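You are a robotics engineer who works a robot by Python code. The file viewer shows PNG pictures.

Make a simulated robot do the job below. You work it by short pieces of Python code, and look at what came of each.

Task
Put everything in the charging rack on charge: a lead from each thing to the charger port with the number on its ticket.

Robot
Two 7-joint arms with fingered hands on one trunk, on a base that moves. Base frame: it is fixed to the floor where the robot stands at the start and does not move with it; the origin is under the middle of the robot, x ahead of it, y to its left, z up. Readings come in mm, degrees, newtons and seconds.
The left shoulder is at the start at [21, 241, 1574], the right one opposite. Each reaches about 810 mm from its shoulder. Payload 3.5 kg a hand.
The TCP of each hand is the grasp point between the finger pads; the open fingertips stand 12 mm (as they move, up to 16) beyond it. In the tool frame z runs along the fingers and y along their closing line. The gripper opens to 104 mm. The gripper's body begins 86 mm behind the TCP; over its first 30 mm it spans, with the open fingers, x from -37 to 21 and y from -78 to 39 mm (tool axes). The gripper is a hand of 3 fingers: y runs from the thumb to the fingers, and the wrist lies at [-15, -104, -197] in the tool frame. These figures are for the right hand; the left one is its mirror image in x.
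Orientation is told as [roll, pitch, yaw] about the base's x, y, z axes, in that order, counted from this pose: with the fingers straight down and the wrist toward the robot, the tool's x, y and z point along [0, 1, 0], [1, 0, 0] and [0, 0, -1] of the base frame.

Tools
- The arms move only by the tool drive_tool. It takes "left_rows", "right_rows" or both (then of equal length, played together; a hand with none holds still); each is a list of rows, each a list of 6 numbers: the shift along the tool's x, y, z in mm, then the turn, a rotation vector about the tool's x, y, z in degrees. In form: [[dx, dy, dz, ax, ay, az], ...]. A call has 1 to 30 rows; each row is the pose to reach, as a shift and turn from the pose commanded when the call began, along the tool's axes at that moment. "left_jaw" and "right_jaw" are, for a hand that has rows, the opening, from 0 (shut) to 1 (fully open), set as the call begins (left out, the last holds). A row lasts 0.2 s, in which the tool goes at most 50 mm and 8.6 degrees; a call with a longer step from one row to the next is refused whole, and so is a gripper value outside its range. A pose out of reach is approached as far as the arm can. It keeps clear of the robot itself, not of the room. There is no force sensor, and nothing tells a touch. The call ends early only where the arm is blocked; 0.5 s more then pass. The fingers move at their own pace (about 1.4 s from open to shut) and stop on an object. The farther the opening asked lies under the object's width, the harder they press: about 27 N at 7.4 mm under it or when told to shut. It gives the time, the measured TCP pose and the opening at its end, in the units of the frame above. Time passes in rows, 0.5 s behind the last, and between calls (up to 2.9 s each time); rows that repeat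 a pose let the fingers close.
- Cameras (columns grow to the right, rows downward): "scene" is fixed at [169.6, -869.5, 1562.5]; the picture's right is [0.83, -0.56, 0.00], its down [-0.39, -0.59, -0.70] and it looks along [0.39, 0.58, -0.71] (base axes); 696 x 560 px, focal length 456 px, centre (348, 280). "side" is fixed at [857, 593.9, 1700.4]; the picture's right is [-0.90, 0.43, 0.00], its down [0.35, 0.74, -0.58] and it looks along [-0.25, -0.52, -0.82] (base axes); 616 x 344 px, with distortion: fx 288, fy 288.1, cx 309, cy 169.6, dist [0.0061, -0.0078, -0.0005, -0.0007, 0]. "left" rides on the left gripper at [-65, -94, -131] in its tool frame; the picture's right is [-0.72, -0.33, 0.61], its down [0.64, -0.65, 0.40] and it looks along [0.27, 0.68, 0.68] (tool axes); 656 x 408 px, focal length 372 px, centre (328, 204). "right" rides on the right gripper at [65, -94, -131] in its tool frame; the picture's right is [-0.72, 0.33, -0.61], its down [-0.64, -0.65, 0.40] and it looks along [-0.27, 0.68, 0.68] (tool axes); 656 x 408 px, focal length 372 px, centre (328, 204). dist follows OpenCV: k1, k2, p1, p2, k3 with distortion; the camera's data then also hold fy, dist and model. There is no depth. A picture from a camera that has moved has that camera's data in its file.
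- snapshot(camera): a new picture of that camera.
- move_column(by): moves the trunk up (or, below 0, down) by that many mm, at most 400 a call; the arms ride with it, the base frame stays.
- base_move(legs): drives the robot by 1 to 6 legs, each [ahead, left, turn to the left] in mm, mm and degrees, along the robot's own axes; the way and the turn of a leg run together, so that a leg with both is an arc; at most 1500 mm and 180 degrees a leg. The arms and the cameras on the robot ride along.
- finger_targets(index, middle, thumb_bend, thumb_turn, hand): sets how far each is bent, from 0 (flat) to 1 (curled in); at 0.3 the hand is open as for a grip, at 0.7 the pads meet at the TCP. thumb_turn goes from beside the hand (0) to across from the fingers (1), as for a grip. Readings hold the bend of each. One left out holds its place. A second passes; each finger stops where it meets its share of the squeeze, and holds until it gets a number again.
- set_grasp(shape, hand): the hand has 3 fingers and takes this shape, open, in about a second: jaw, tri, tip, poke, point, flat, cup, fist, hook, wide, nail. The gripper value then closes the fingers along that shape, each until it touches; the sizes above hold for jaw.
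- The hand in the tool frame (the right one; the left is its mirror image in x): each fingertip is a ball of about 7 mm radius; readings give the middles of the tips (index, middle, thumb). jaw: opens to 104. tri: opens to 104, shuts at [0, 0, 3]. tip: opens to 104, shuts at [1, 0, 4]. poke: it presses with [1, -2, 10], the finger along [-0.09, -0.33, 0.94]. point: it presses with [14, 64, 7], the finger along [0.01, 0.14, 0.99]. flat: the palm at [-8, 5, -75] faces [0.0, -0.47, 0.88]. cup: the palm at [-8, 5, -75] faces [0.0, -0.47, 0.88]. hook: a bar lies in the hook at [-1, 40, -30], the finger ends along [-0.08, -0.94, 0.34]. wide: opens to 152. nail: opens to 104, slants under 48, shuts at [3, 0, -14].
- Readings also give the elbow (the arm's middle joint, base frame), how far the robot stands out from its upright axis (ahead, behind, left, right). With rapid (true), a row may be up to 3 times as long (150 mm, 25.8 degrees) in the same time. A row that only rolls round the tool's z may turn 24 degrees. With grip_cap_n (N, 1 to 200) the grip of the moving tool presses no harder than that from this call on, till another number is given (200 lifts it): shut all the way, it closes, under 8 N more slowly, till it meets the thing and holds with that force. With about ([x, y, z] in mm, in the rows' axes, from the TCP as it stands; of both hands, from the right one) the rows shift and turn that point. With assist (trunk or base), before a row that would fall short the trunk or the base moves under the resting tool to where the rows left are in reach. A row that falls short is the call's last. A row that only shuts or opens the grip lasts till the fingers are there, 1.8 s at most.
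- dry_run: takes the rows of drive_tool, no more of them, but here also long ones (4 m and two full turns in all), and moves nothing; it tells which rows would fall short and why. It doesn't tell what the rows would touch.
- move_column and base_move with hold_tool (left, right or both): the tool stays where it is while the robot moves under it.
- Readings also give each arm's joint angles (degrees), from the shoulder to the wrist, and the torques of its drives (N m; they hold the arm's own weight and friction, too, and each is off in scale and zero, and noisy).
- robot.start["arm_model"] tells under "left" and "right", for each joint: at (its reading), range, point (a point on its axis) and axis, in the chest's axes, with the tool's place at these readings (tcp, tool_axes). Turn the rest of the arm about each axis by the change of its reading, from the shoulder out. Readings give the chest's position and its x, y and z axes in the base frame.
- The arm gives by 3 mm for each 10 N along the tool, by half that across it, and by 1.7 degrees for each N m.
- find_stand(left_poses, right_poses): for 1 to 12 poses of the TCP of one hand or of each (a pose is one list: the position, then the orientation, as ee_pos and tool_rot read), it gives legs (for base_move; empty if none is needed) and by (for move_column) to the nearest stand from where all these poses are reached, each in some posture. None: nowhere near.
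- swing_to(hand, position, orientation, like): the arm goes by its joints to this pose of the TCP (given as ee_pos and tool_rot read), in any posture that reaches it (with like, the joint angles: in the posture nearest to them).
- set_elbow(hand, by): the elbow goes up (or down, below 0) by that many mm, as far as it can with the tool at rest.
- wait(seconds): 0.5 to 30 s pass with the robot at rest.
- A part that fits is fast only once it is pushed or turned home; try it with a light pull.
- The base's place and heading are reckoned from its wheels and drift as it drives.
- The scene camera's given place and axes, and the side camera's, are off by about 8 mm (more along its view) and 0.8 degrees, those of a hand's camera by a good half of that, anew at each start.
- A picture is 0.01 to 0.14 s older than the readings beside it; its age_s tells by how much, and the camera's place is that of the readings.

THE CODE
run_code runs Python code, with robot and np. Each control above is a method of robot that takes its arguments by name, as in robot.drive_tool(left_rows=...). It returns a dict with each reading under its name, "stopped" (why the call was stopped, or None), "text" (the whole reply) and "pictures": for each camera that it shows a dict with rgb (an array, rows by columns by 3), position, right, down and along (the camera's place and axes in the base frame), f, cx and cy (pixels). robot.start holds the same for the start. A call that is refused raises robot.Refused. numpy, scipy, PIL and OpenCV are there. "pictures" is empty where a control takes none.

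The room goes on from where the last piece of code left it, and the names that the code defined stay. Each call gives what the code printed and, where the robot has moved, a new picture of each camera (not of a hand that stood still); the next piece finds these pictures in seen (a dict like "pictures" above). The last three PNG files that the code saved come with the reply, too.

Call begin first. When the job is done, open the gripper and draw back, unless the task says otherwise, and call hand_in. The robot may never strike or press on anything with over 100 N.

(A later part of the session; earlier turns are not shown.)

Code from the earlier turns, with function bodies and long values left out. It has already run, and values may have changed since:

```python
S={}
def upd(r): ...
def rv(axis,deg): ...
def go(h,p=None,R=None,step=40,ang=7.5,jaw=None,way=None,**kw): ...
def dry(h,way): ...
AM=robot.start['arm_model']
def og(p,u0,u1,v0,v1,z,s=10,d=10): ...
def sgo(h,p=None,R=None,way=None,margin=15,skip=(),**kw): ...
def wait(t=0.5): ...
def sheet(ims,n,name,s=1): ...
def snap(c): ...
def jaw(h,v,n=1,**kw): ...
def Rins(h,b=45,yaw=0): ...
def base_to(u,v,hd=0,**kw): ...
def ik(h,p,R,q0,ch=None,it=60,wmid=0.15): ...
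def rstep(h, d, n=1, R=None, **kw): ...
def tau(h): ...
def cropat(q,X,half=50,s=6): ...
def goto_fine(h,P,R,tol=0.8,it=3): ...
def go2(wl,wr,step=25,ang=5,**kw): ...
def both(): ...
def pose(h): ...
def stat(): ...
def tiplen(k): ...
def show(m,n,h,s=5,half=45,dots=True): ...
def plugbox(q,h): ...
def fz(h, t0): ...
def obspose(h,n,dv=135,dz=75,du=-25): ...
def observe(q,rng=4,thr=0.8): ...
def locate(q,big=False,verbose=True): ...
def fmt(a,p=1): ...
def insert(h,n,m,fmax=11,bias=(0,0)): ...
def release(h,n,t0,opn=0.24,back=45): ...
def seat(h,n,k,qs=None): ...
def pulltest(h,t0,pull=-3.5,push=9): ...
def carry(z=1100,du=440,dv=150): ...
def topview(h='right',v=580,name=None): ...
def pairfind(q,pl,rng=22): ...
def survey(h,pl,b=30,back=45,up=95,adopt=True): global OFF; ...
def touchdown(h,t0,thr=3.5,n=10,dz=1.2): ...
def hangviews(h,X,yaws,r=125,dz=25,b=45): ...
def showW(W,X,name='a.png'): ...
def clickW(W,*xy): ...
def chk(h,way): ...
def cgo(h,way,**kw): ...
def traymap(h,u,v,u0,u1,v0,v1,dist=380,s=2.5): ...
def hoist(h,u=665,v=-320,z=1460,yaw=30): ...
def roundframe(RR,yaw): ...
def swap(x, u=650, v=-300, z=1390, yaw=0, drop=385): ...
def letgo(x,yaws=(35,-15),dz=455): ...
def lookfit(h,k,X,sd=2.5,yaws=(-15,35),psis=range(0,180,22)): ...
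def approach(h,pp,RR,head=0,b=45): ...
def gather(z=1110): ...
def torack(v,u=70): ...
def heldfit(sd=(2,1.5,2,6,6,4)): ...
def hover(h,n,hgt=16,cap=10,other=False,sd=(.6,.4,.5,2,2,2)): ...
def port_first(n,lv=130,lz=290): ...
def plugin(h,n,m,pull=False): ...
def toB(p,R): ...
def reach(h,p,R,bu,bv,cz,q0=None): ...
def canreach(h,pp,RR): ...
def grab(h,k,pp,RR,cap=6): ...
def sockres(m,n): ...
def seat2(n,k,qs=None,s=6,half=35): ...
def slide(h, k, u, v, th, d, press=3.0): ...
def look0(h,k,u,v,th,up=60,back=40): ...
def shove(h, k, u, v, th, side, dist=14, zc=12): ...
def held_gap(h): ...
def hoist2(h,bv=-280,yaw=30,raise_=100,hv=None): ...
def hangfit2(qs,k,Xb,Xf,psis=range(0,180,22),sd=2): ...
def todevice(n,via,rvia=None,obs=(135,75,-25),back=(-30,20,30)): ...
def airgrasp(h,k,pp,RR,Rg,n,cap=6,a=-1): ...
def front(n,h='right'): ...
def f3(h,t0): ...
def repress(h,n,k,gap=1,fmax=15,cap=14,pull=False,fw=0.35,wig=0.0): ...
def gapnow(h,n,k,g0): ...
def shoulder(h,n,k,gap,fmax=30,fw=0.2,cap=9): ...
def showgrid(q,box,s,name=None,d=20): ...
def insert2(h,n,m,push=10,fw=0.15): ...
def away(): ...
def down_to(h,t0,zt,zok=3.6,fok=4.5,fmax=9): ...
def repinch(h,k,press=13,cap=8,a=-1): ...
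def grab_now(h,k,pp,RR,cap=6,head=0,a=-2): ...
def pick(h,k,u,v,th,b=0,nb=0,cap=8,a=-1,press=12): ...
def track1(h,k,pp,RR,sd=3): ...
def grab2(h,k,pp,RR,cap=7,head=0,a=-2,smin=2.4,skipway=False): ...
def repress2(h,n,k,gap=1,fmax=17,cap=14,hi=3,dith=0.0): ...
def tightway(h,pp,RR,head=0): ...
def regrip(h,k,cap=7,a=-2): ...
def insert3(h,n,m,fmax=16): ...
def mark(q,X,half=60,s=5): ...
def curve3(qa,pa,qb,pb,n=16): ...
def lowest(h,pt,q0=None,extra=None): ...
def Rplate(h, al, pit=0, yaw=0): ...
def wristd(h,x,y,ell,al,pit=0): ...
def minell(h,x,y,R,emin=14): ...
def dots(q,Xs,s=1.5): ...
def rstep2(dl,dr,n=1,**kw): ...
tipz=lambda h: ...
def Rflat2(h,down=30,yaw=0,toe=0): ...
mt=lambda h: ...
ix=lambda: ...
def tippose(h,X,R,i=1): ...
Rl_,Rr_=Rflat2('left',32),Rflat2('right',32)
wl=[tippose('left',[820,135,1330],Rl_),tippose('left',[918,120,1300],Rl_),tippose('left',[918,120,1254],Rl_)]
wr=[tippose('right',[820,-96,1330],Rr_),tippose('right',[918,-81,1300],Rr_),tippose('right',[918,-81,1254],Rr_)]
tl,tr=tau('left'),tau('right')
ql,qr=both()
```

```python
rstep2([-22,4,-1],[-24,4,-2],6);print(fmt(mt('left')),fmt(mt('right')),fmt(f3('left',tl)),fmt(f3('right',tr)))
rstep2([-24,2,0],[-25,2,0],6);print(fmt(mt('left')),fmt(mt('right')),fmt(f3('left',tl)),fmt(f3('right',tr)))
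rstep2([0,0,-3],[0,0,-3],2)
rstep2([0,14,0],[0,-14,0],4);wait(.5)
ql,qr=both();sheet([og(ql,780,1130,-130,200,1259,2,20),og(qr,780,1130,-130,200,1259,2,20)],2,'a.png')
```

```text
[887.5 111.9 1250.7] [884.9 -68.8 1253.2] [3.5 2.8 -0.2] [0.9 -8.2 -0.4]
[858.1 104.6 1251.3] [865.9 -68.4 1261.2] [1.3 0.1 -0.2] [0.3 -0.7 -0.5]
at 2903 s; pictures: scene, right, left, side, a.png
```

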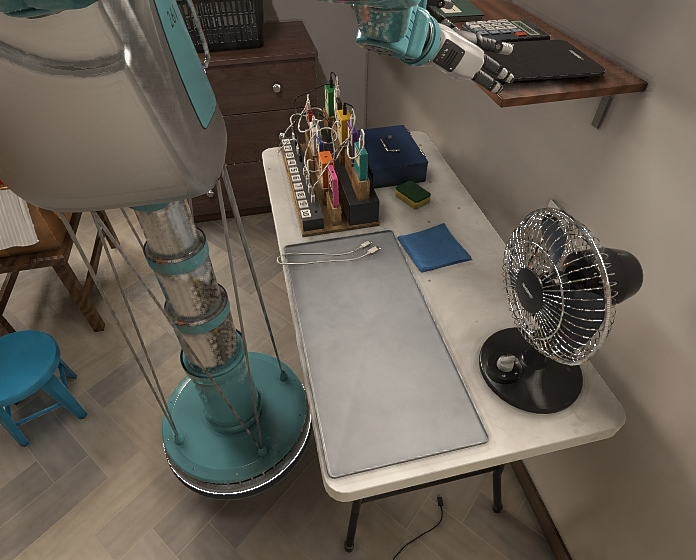

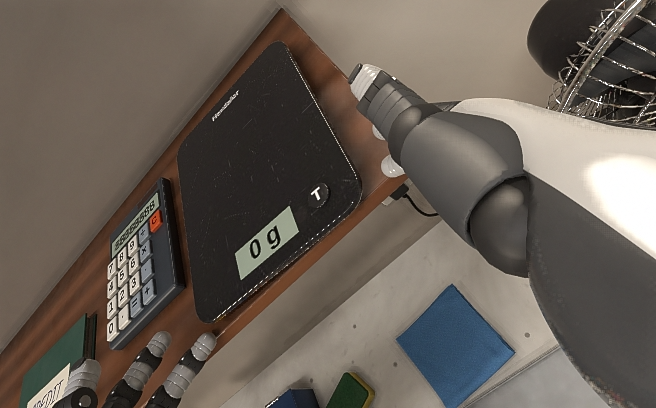

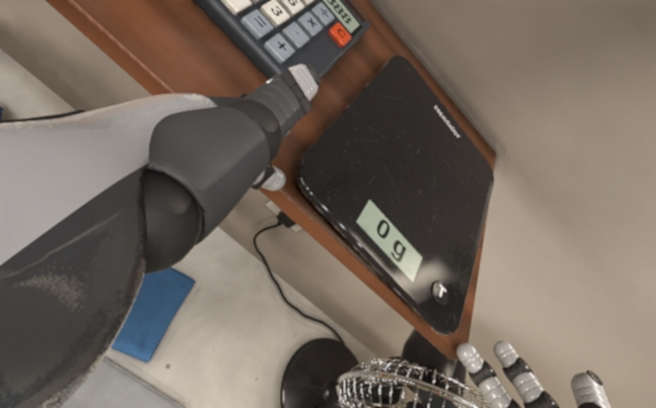

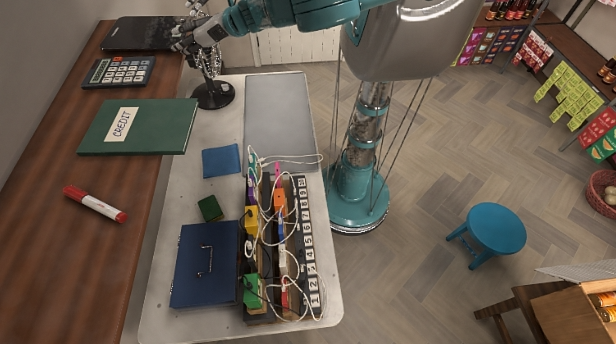

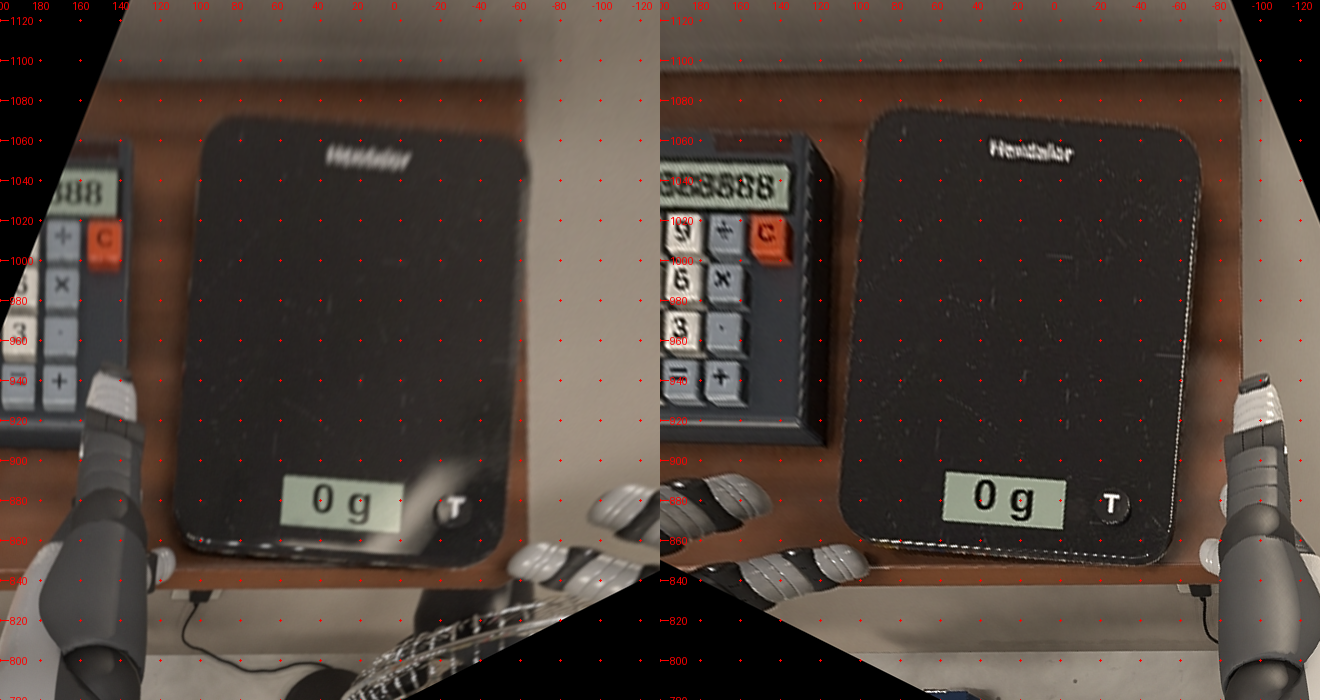

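```python
def tips_to(Xl,Xr,n=3,it=2):
    for i in range(it):
        rstep2(np.array(Xl,float)-mt('left'),np.array(Xr,float)-mt('right'),n if i==0 else 1);wait(.5)
    print(fmt(mt('left')),fmt(mt('right')))
tips_to([860,125,1256],[860,-78,1256],2,1)
tips_to([903,124,1254.5],[903,-74,1254.5],4)
tl,tr=tau('left'),tau('right')
for i in range(4):
    rstep2([0,-4,0],[0,4.5,0],1);print(fmt(mt('left')),fmt(mt('right')),fmt(f3('left',tl)),fmt(f3('right',tr)))
for i in range(3):
    rstep2([-12,-2.5,0],[-9,-1,0],3);print(fmt(mt('left')),fmt(mt('right')),fmt(f3('left',tl)),fmt(f3('right',tr)))
ql,qr=both();sheet([og(ql,780,1130,-130,200,1259,2,20),og(qr,780,1130,-130,200,1259,2,20)],2,'a.png')
```

```text
[859.6 126.5 1256.9] [860.8 -78.8 1255.6]
[903.4 123.4 1255.4] [902.5 -73.5 1253.6]
[903.3 121.0 1253.7] [902.5 -68.8 1253.6] [-1.1 0.6 0.5] [-0.9 -0.5 0.1]
[902.2 117.3 1256.5] [901.7 -64.2 1252.9] [0.4 0.4 -0.3] [-1.8 -2.0 0.8]
[904.6 116.8 1256.0] [903.3 -63.9 1252.7] [1.6 1.5 -0.5] [0.3 -4.4 0.3]
[905.7 118.0 1254.0] [903.0 -63.2 1253.4] [0.6 4.3 0.1] [-5.5 -15.1 3.0]
[896.5 119.2 1255.6] [897.1 -59.3 1251.7] [4.6 4.2 -0.7] [-2.5 -11.5 2.7]
[883.4 116.7 1256.0] [888.3 -63.0 1252.6] [4.1 4.8 -1.1] [-5.3 -15.1 3.9]
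[869.8 109.5 1254.0] [877.9 -59.1 1256.4] [1.4 3.7 -0.9] [-2.4 -7.4 -1.1]
at 2913 s; pictures: scene, right, left, side, a.png
```

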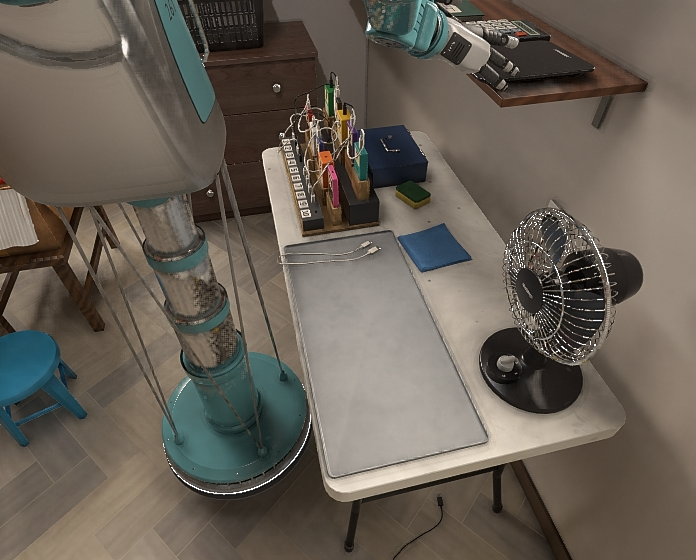

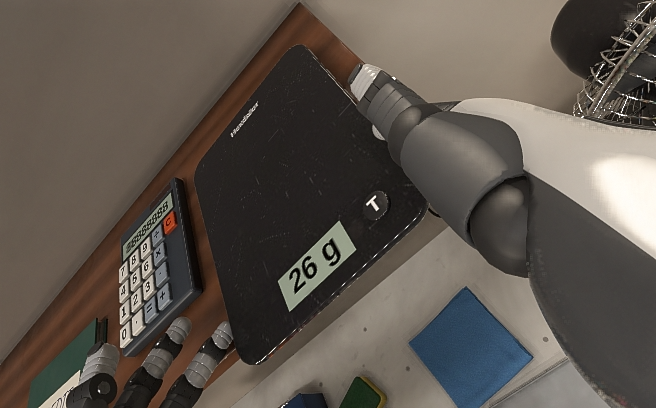

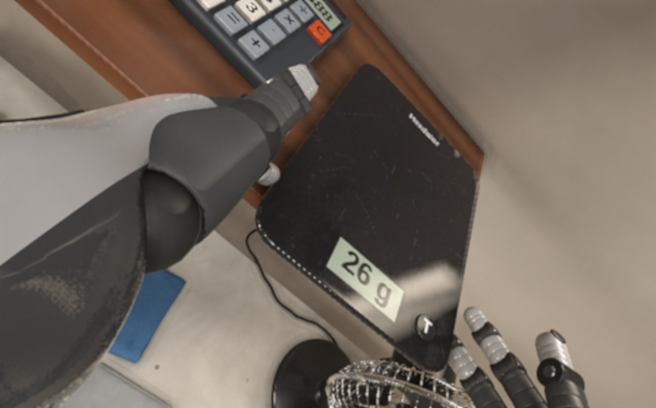

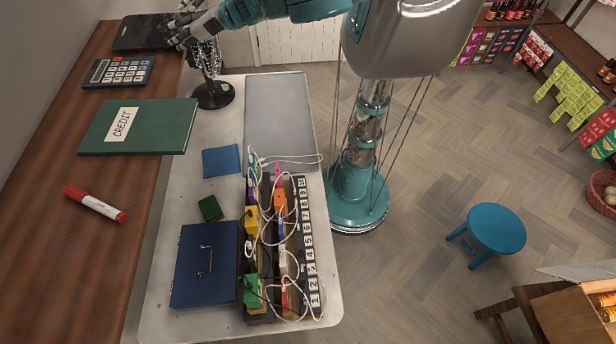

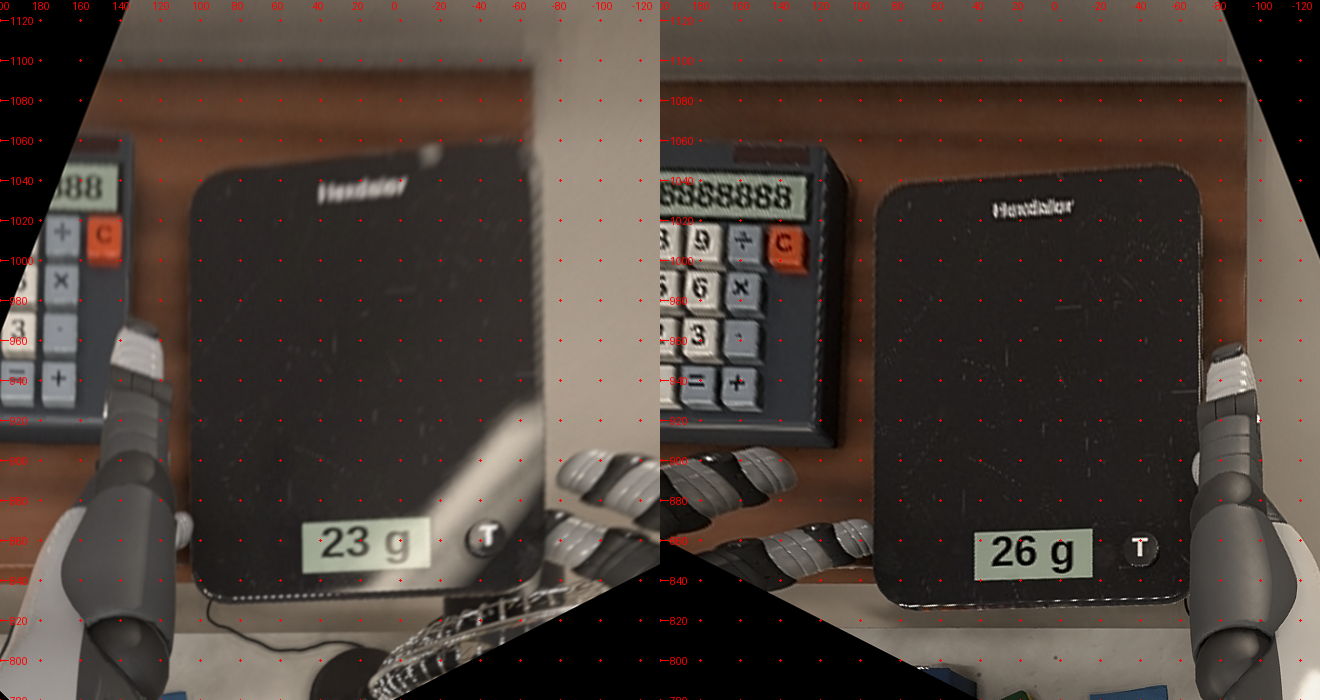

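```python
rstep2([-9,0,0],[-12,0,0],4);print(fmt(mt('left')),fmt(mt('right')),fmt(f3('left',tl)),fmt(f3('right',tr)))
rstep2([0,3,-2],[0,-3,-5],3)
rstep2([0,14,0],[0,-17,0],6);wait(.5)
rstep2([-15,0,30],[-15,0,30],3);wait(.5)
ql,qr=both();sheet([og(ql,780,1130,-130,200,1259,2,20),og(qr,780,1130,-130,200,1259,2,20)],2,'a.png')
```

```text
[857.6 107.6 1251.8] [859.6 -61.0 1248.6] [2.0 2.0 -1.2] [1.2 -1.0 1.6]
at 2920 s; pictures: scene, right, left, side, a.png
```

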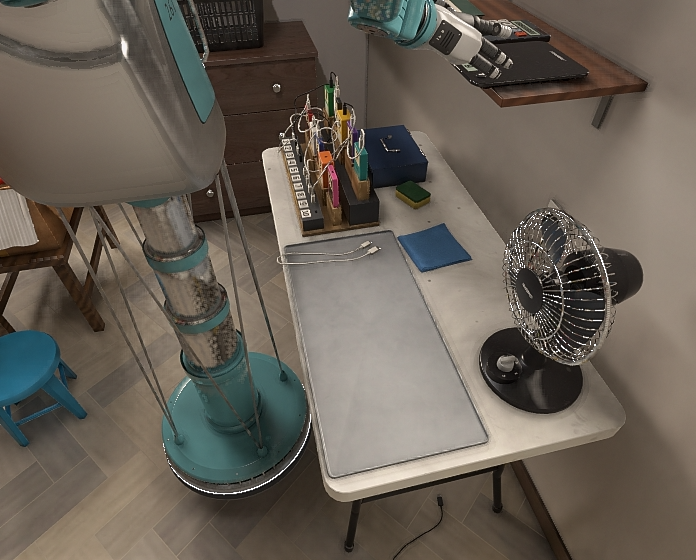

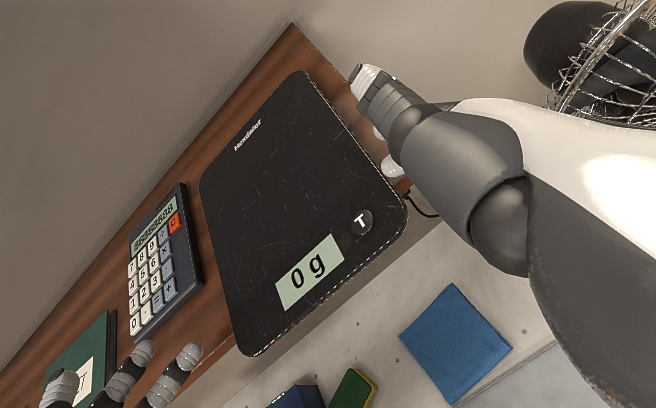

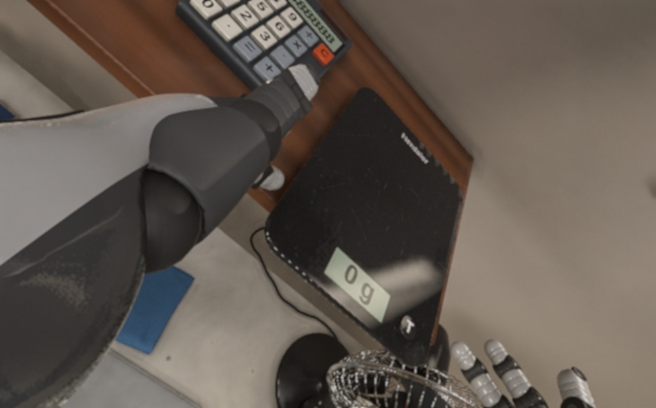

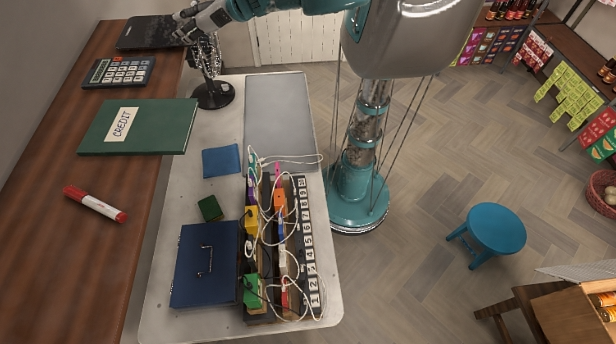

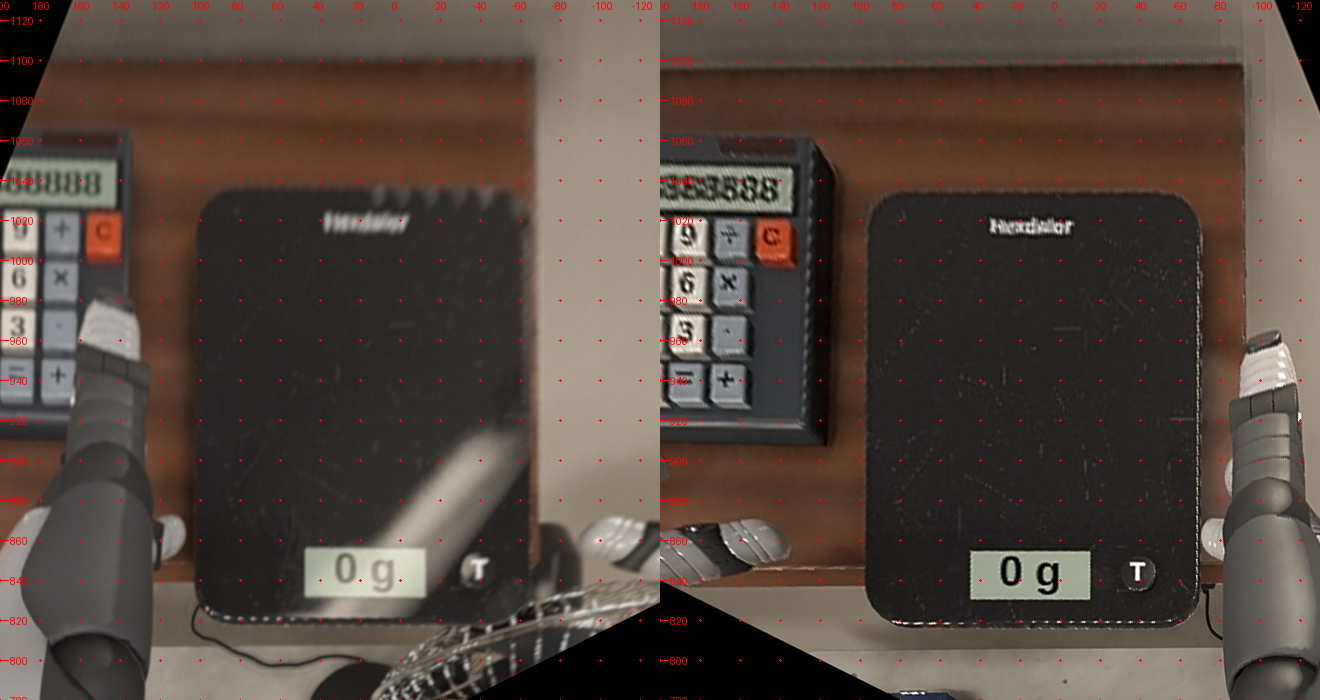

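```python
SCALE1=dict(u=(817,1036),v=(-67,100))
go2([([740,190,1400],Rins('left',25))],[([740,-120,1400],Rins('right',25))],step=25)
for h in('left','right'): upd(robot.set_grasp(shape='jaw',hand=h))
def Rover(h,pit=0,yaw=0):
    # fingers on top, thumb below; pit: tool z points down by this much
    a=np.radians(pit);z=np.array([np.cos(a),0,-np.sin(a)]);y=np.array([np.sin(a),0,np.cos(a)])
    return rv([0,0,1],yaw)@np.stack([np.cross(y,z),y,z],1)
def reach2(h,p,R,bu,bv,cz,q0s=None):
    out=[]
    for q0 in q0s or ([75,67,-73,138,58,-45,-26],[30,20,0,90,0,0,0],[30,20,-30,100,90,0,0],[40,30,-30,110,-60,0,40],[60,60,-90,100,100,30,30]):
        ch=(np.array([bu,bv,cz]),np.eye(3));q,e,mg,el=ik(h,p,R,q0,ch,it=80);out.append((e<1,round(mg),round(e,1),q.round().astype(int).tolist(),el.round().tolist()))
    return max(out)
print(AM['right']['range'],S['trunk travel left (down, up)'])
for bu,bv,cz in [(200,100,1490),(200,200,1490),(150,200,1490),(150,200,1400),(200,200,1570)]:
    print(bu,bv,cz)
    for pit in(0,30,60,85):
        a=np.radians(pit);far=np.array([1036-pit*1.8,16,1250]);P=far-195*np.array([np.cos(a),0,-np.sin(a)])
        print('  ',pit,fmt(P,0),reach2('right',P,Rover('right',pit),bu,bv,cz))
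```

```text
[[-66.0, 170.0], [-23.0, 147.0], [-147.0, 147.0], [2.0, 144.0], [-164.0, 164.0], [-115.0, 115.0], [-172.0, 172.0]] [-595.0, 159.0]
200 100 1490
   0 [841 16 1250] (np.True_, 26, np.float64(0.0), [43, 3, -66, 41, 75, 70, -36], [434.0, -131.0, 1276.0])
   30 [813 16 1348] (np.True_, 37, np.float64(0.0), [36, 14, -44, 100, -42, -52, 64], [411.0, -192.0, 1261.0])
   60 [830 16 1419] (np.True_, 37, np.float64(0.0), [77, 21, -63, 91, 19, -78, 59], [507.0, -223.0, 1438.0])
   85 [866 16 1444] (np.True_, 29, np.float64(0.0), [104, 6, -87, 42, 70, -70, 39], [514.0, -142.0, 1565.0])
200 200 1490
   0 [841 16 1250] (np.True_, 41, np.float64(0.0), [40, 18, -63, 51, 74, 67, -31], [419.0, -109.0, 1272.0])
   30 [813 16 1348] (np.True_, 38, np.float64(0.0), [29, 24, -31, 106, -32, -42, 58], [376.0, -149.0, 1254.0])
   60 [830 16 1419] (np.True_, 44, np.float64(0.0), [74, 36, -59, 97, 26, -71, 54], [473.0, -198.0, 1434.0])
   85 [866 16 1444] (np.True_, 44, np.float64(0.0), [104, 21, -86, 53, 72, -69, 34], [503.0, -121.0, 1560.0])
150 200 1490
   0 [841 16 1250] (np.False_, 16, np.float64(5.9), [45, -7, 17, 19, -18, 63, -1], [403.0, -13.0, 1298.0])
   30 [813 16 1348] (np.True_, 42, np.float64(0.0), [35, 19, -30, 92, -33, -35, 58], [356.0, -125.0, 1267.0])
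   60 [830 16 1419] (np.True_, 51, np.float64(0.0), [75, 29, -57, 82, 25, -64, 47], [441.0, -166.0, 1436.0])
   85 [866 16 1444] (np.False_, 27, np.float64(18.3), [99, 9, -72, 29, 63, -67, 20], [467.0, -61.0, 1546.0])
150 200 1400
   0 [841 16 1250] (np.True_, 43, np.float64(0.0), [50, 20, -63, 56, 83, 57, -37], [402.0, -119.0, 1222.0])
   30 [813 16 1348] (np.True_, 46, np.float64(0.0), [48, 25, -36, 98, -18, -47, 54], [393.0, -153.0, 1229.0])
   60 [830 16 1419] (np.True_, 47, np.float64(0.0), [89, 28, -61, 76, 36, -68, 44], [449.0, -158.0, 1411.0])
   85 [866 16 1444] (np.False_, 24, np.float64(49.2), [107, 8, -71, 26, 63, -74, 18], [457.0, -55.0, 1496.0])
200 200 1570
   0 [841 16 1250] (np.False_, 20, np.float64(23.5), [43, 6, -75, 22, 77, 79, -15], [430.0, -46.0, 1352.0])
   30 [813 16 1348] (np.True_, 38, np.float64(0.0), [19, 15, -24, 96, -50, -27, 66], [339.0, -110.0, 1300.0])
   60 [830 16 1419] (np.True_, 46, np.float64(0.0), [60, 34, -54, 98, 15, -66, 54], [456.0, -191.0, 1454.0])
   85 [866 16 1444] (np.True_, 48, np.float64(0.0), [96, 25, -88, 61, 66, -63, 41], [505.0, -140.0, 1600.0])
at 2930 s; pictures: scene, right, left, side
```

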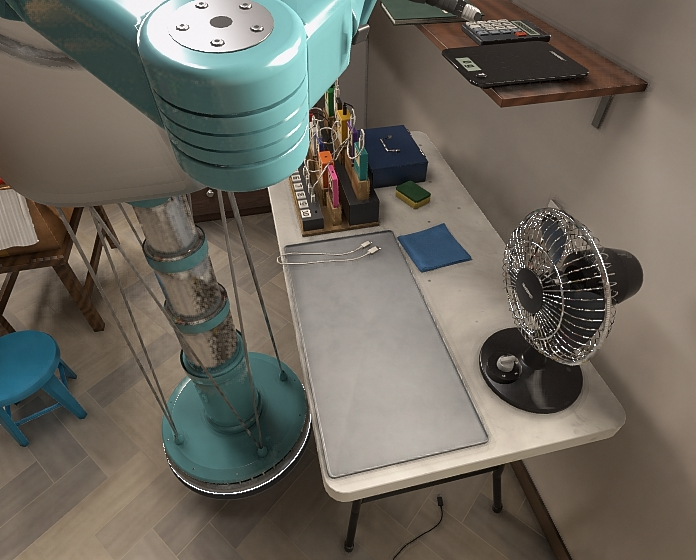

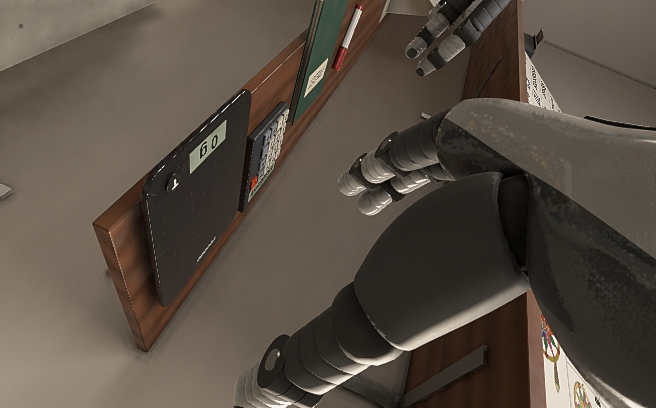

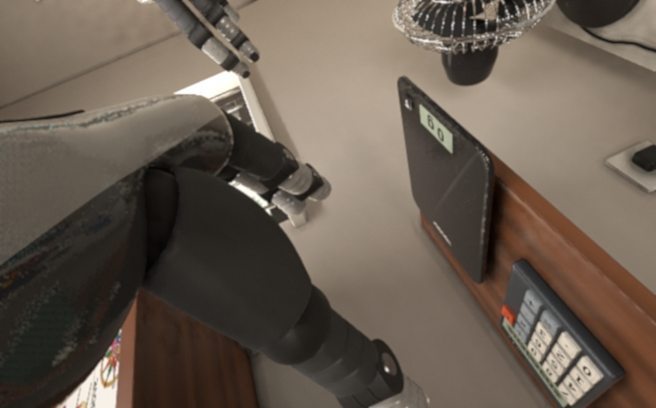

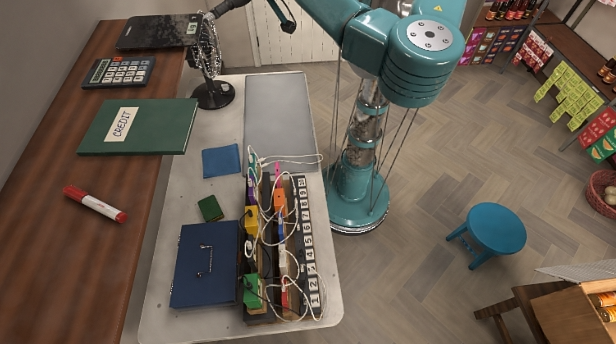

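```python
base_to(200,200);upd(robot.move_column(by=-40))
jaw('right',0.5,n=3)
w=[([730,20,1360],Rover('right',25,30)),([760,16,1280],Rover('right',10)),([785,16,1248],Rover('right',0))]
cgo('right',w,step=25);wait(.5);stat()
q=snap('right');print(S['right_fingertips'])
dots(q,[(817,16.5,1255),(817,100,1255),(817,-67,1255),(862,16.5,1239.5),(862,-80,1239.5),(862,150,1239.5)],2).save('a.png')
```

```text
base [203.  197.8] -0.5 chest [ 204.4  194.  1459.4] t 2942.4
left [ 684.5  366.3 1359.9] rpy [ 65.   0. -90.] open 101.0 q [ 60  66 -56 132  50 -39 -38] elb [ 363.  702. 1399.]
code340:4: UserWarning: Gimbal lock detected. Setting third angle to zero since it is not possible to uniquely determine all angles.
  cgo('right',w,step=25);wait(.5);stat()
right [ 784.1   17.1 1247.3] rpy [ -0. -90.   0.] open 51.9 q [ 15   9 -22  79  36  42 -30] elb [ 323.  -84. 1177.]
[[6.1, 33.3, 3.5], [-11.3, 32.7, 3.4], [-0.5, -33.5, 3.0]]
at 2942 s; pictures: scene, right, left, side, a.png
```

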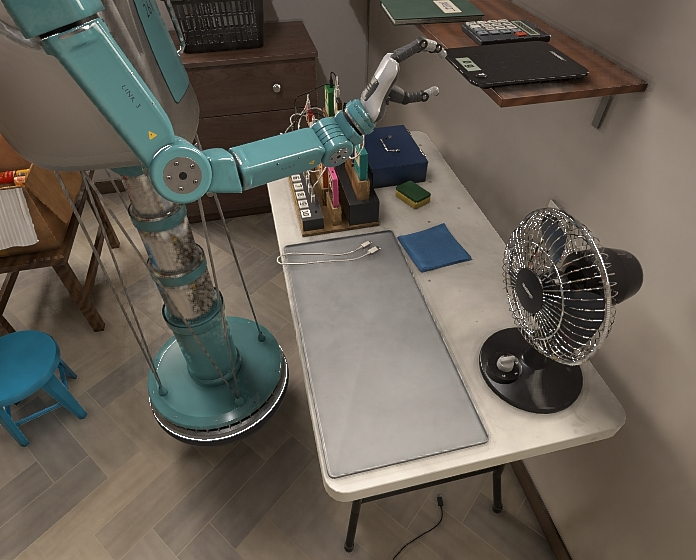

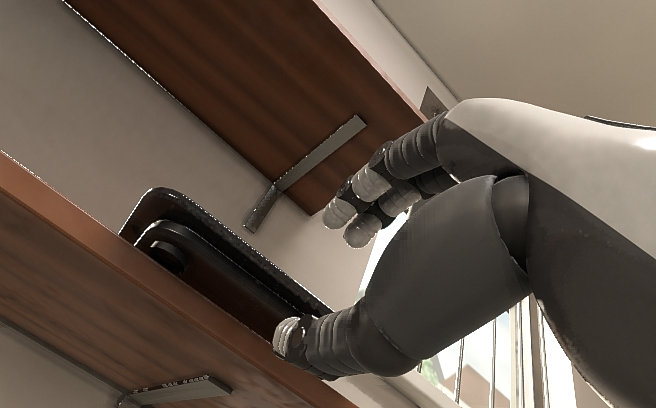

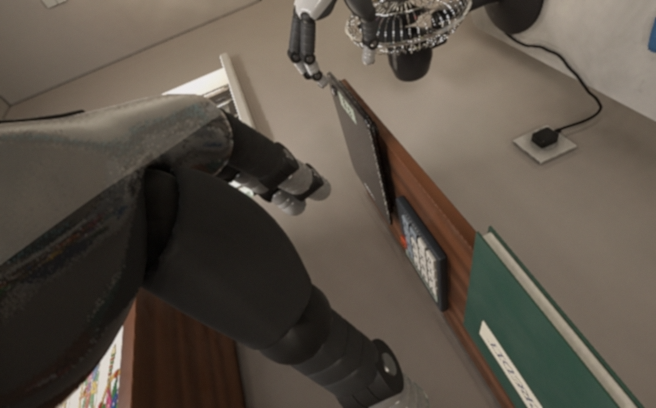

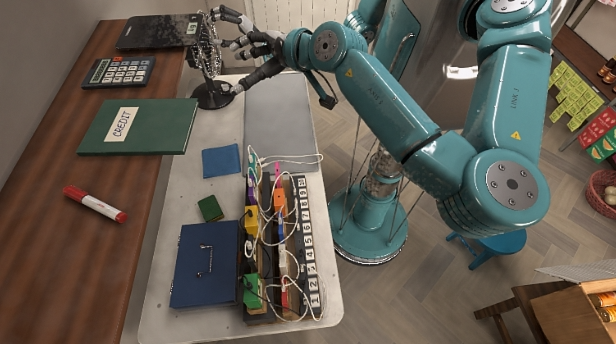

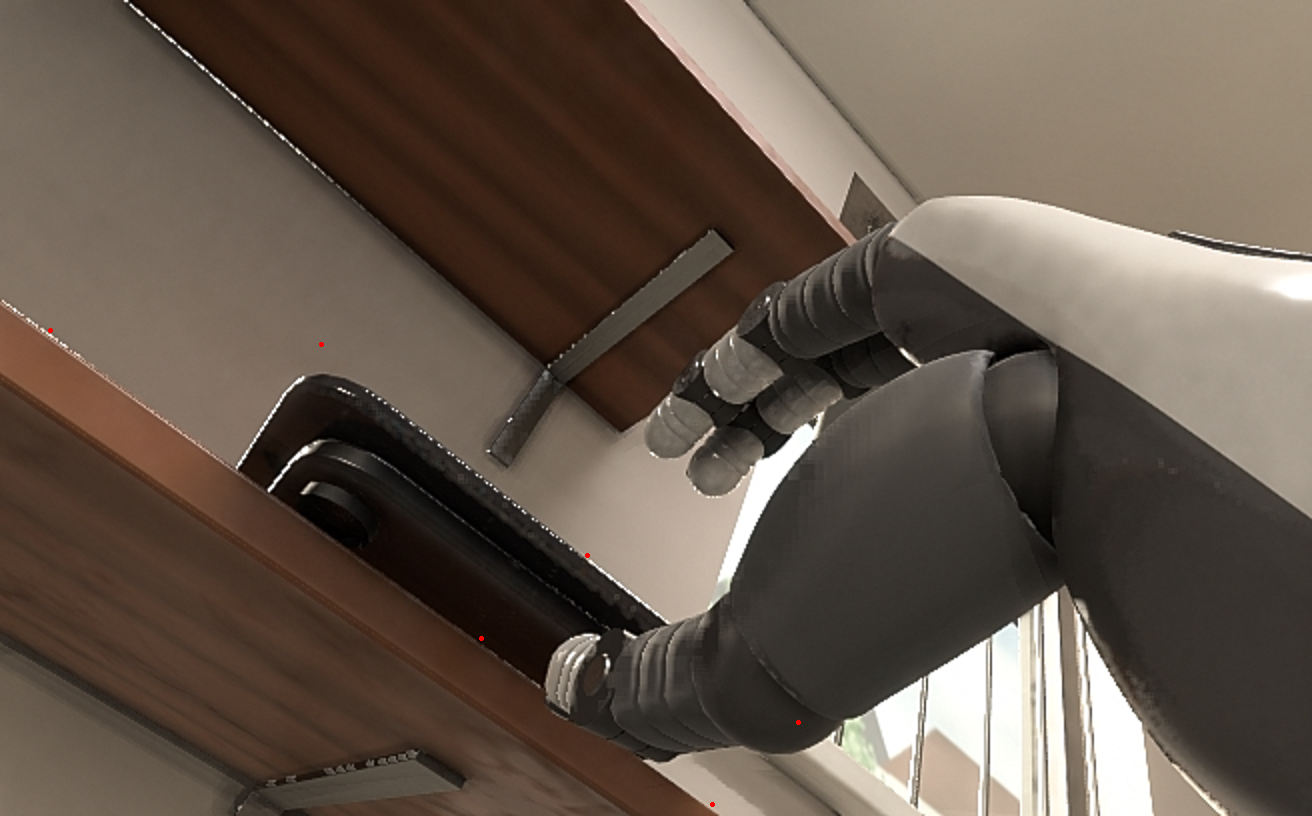

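```python
import warnings;warnings.filterwarnings('ignore')
R=Rover('right');go('right',[835,17.5,1247.5],R,step=12);goto_fine('right',np.array([842,17.5,1247.5]),R,it=2)
t0=tau('right')
jaw('right',0,n=6,grip_cap_n=200);wait(.5);print(S['right_opening'],S['right_fingertips'],S['right_bend'],pose('right')[0],fmt(f3('right',t0)))
a=snap('right');b=snap('left')
rstep('right',[0,0,14],5);wait(1);print(S['right_opening'],S['right_fingertips'],pose('right')[0],fmt(f3('right',t0)))
c=snap('right');d=snap('left')
sheet([cropat(a,[841,17,1247],110,3),cropat(c,[841,17,1260],110,3),cropat(b,[900,17,1247],110,3),cropat(d,[900,17,1247],110,3)],2,'a.png')
```

```text
go err right 3.7 0.3
9.1 [[11.3, 13.9, 3.7], [-10.2, 15.2, 2.8], [2.3, -8.3, 2.0]] [0.64, 0.65, 0.69, 1.0] [ 841.5   16.2 1248.5] [-0.5 -4.7 1.6]
8.6 [[7.9, 13.5, 3.7], [-11.6, 14.6, 2.4], [0.6, -9.6, 3.2]] [ 841.4   16.8 1261. ] [5.4 0.7 -2.9]
at 2952 s; pictures: scene, right, side, a.png
```

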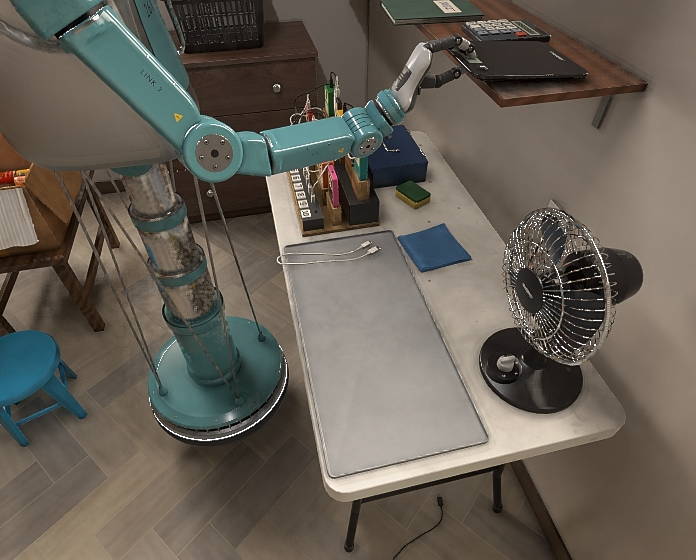

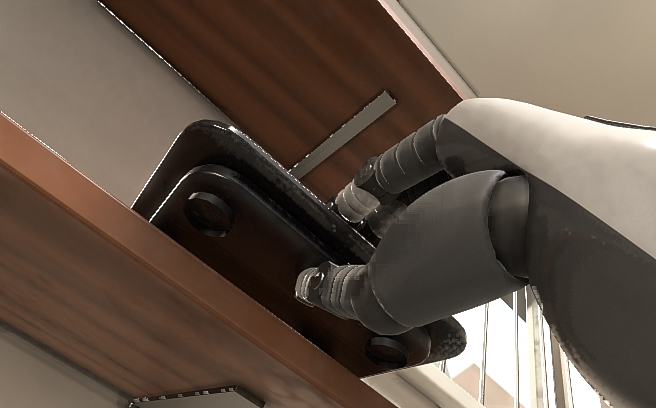

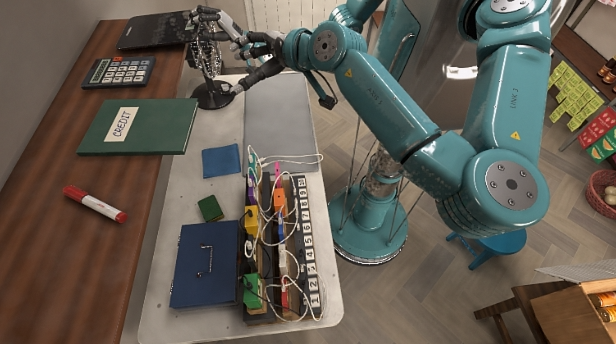

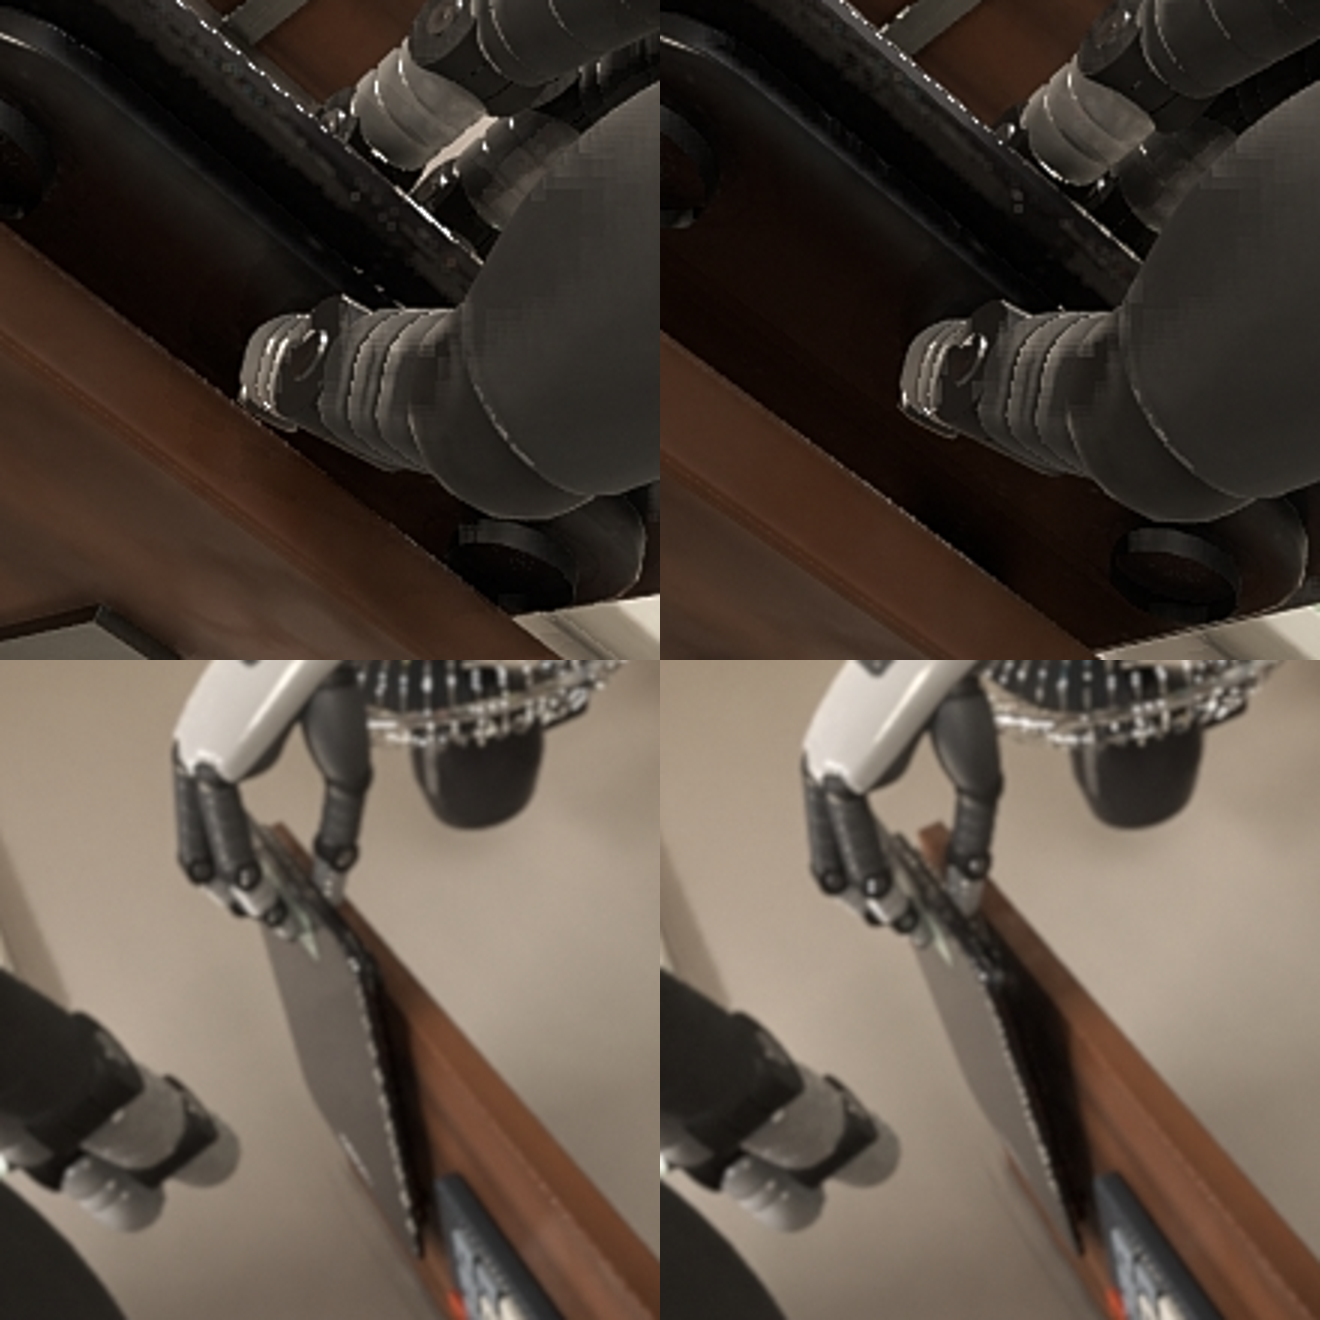

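```python
o=[]
for i in range(4):
    rstep('right',[3,0,16],4);wait(1);print(S['right_opening'],S['right_fingertips'],pose('right')[0],fmt(f3('right',t0)),fmt(tau('right')-t0,2))
    d=snap('left');o.append(cropat(d,[900,17,1277],110,3))
sheet(o,2,'a.png')
```

```text
8.6 [[7.8, 13.3, 5.2], [-11.6, 14.6, 2.4], [0.4, -7.2, 3.2]] [ 844.7   15.5 1275.7] [5.5 0.5 -3.1] [1.61 -0.33 0.18 1.25 -0.39 1.16 0.06]
9.1 [[2.2, 14.3, 5.0], [-11.6, 14.6, 2.4], [-0.2, -7.8, 2.5]] [ 847.7   16.  1292.9] [5.7 0.9 -3.4] [1.78 -0.04 0.39 1.55 -0.33 1.25 0.10]
9.1 [[9.2, 13.8, 5.2], [-10.3, 17.4, 4.3], [-0.2, -7.8, 2.5]] [ 850.4   16.  1309.3] [6.1 0.8 -4.2] [2.57 -0.83 0.34 1.72 -0.47 1.43 0.09]
10.3 [[1.3, 14.8, 4.3], [-10.2, 16.7, 3.9], [-4.0, -9.1, 1.9]] [ 852.4   16.6 1324.4] [6.7 1.6 -4.4] [2.53 -0.69 0.68 2.04 -0.41 1.58 0.05]
at 2961 s; pictures: scene, right, side, a.png
```

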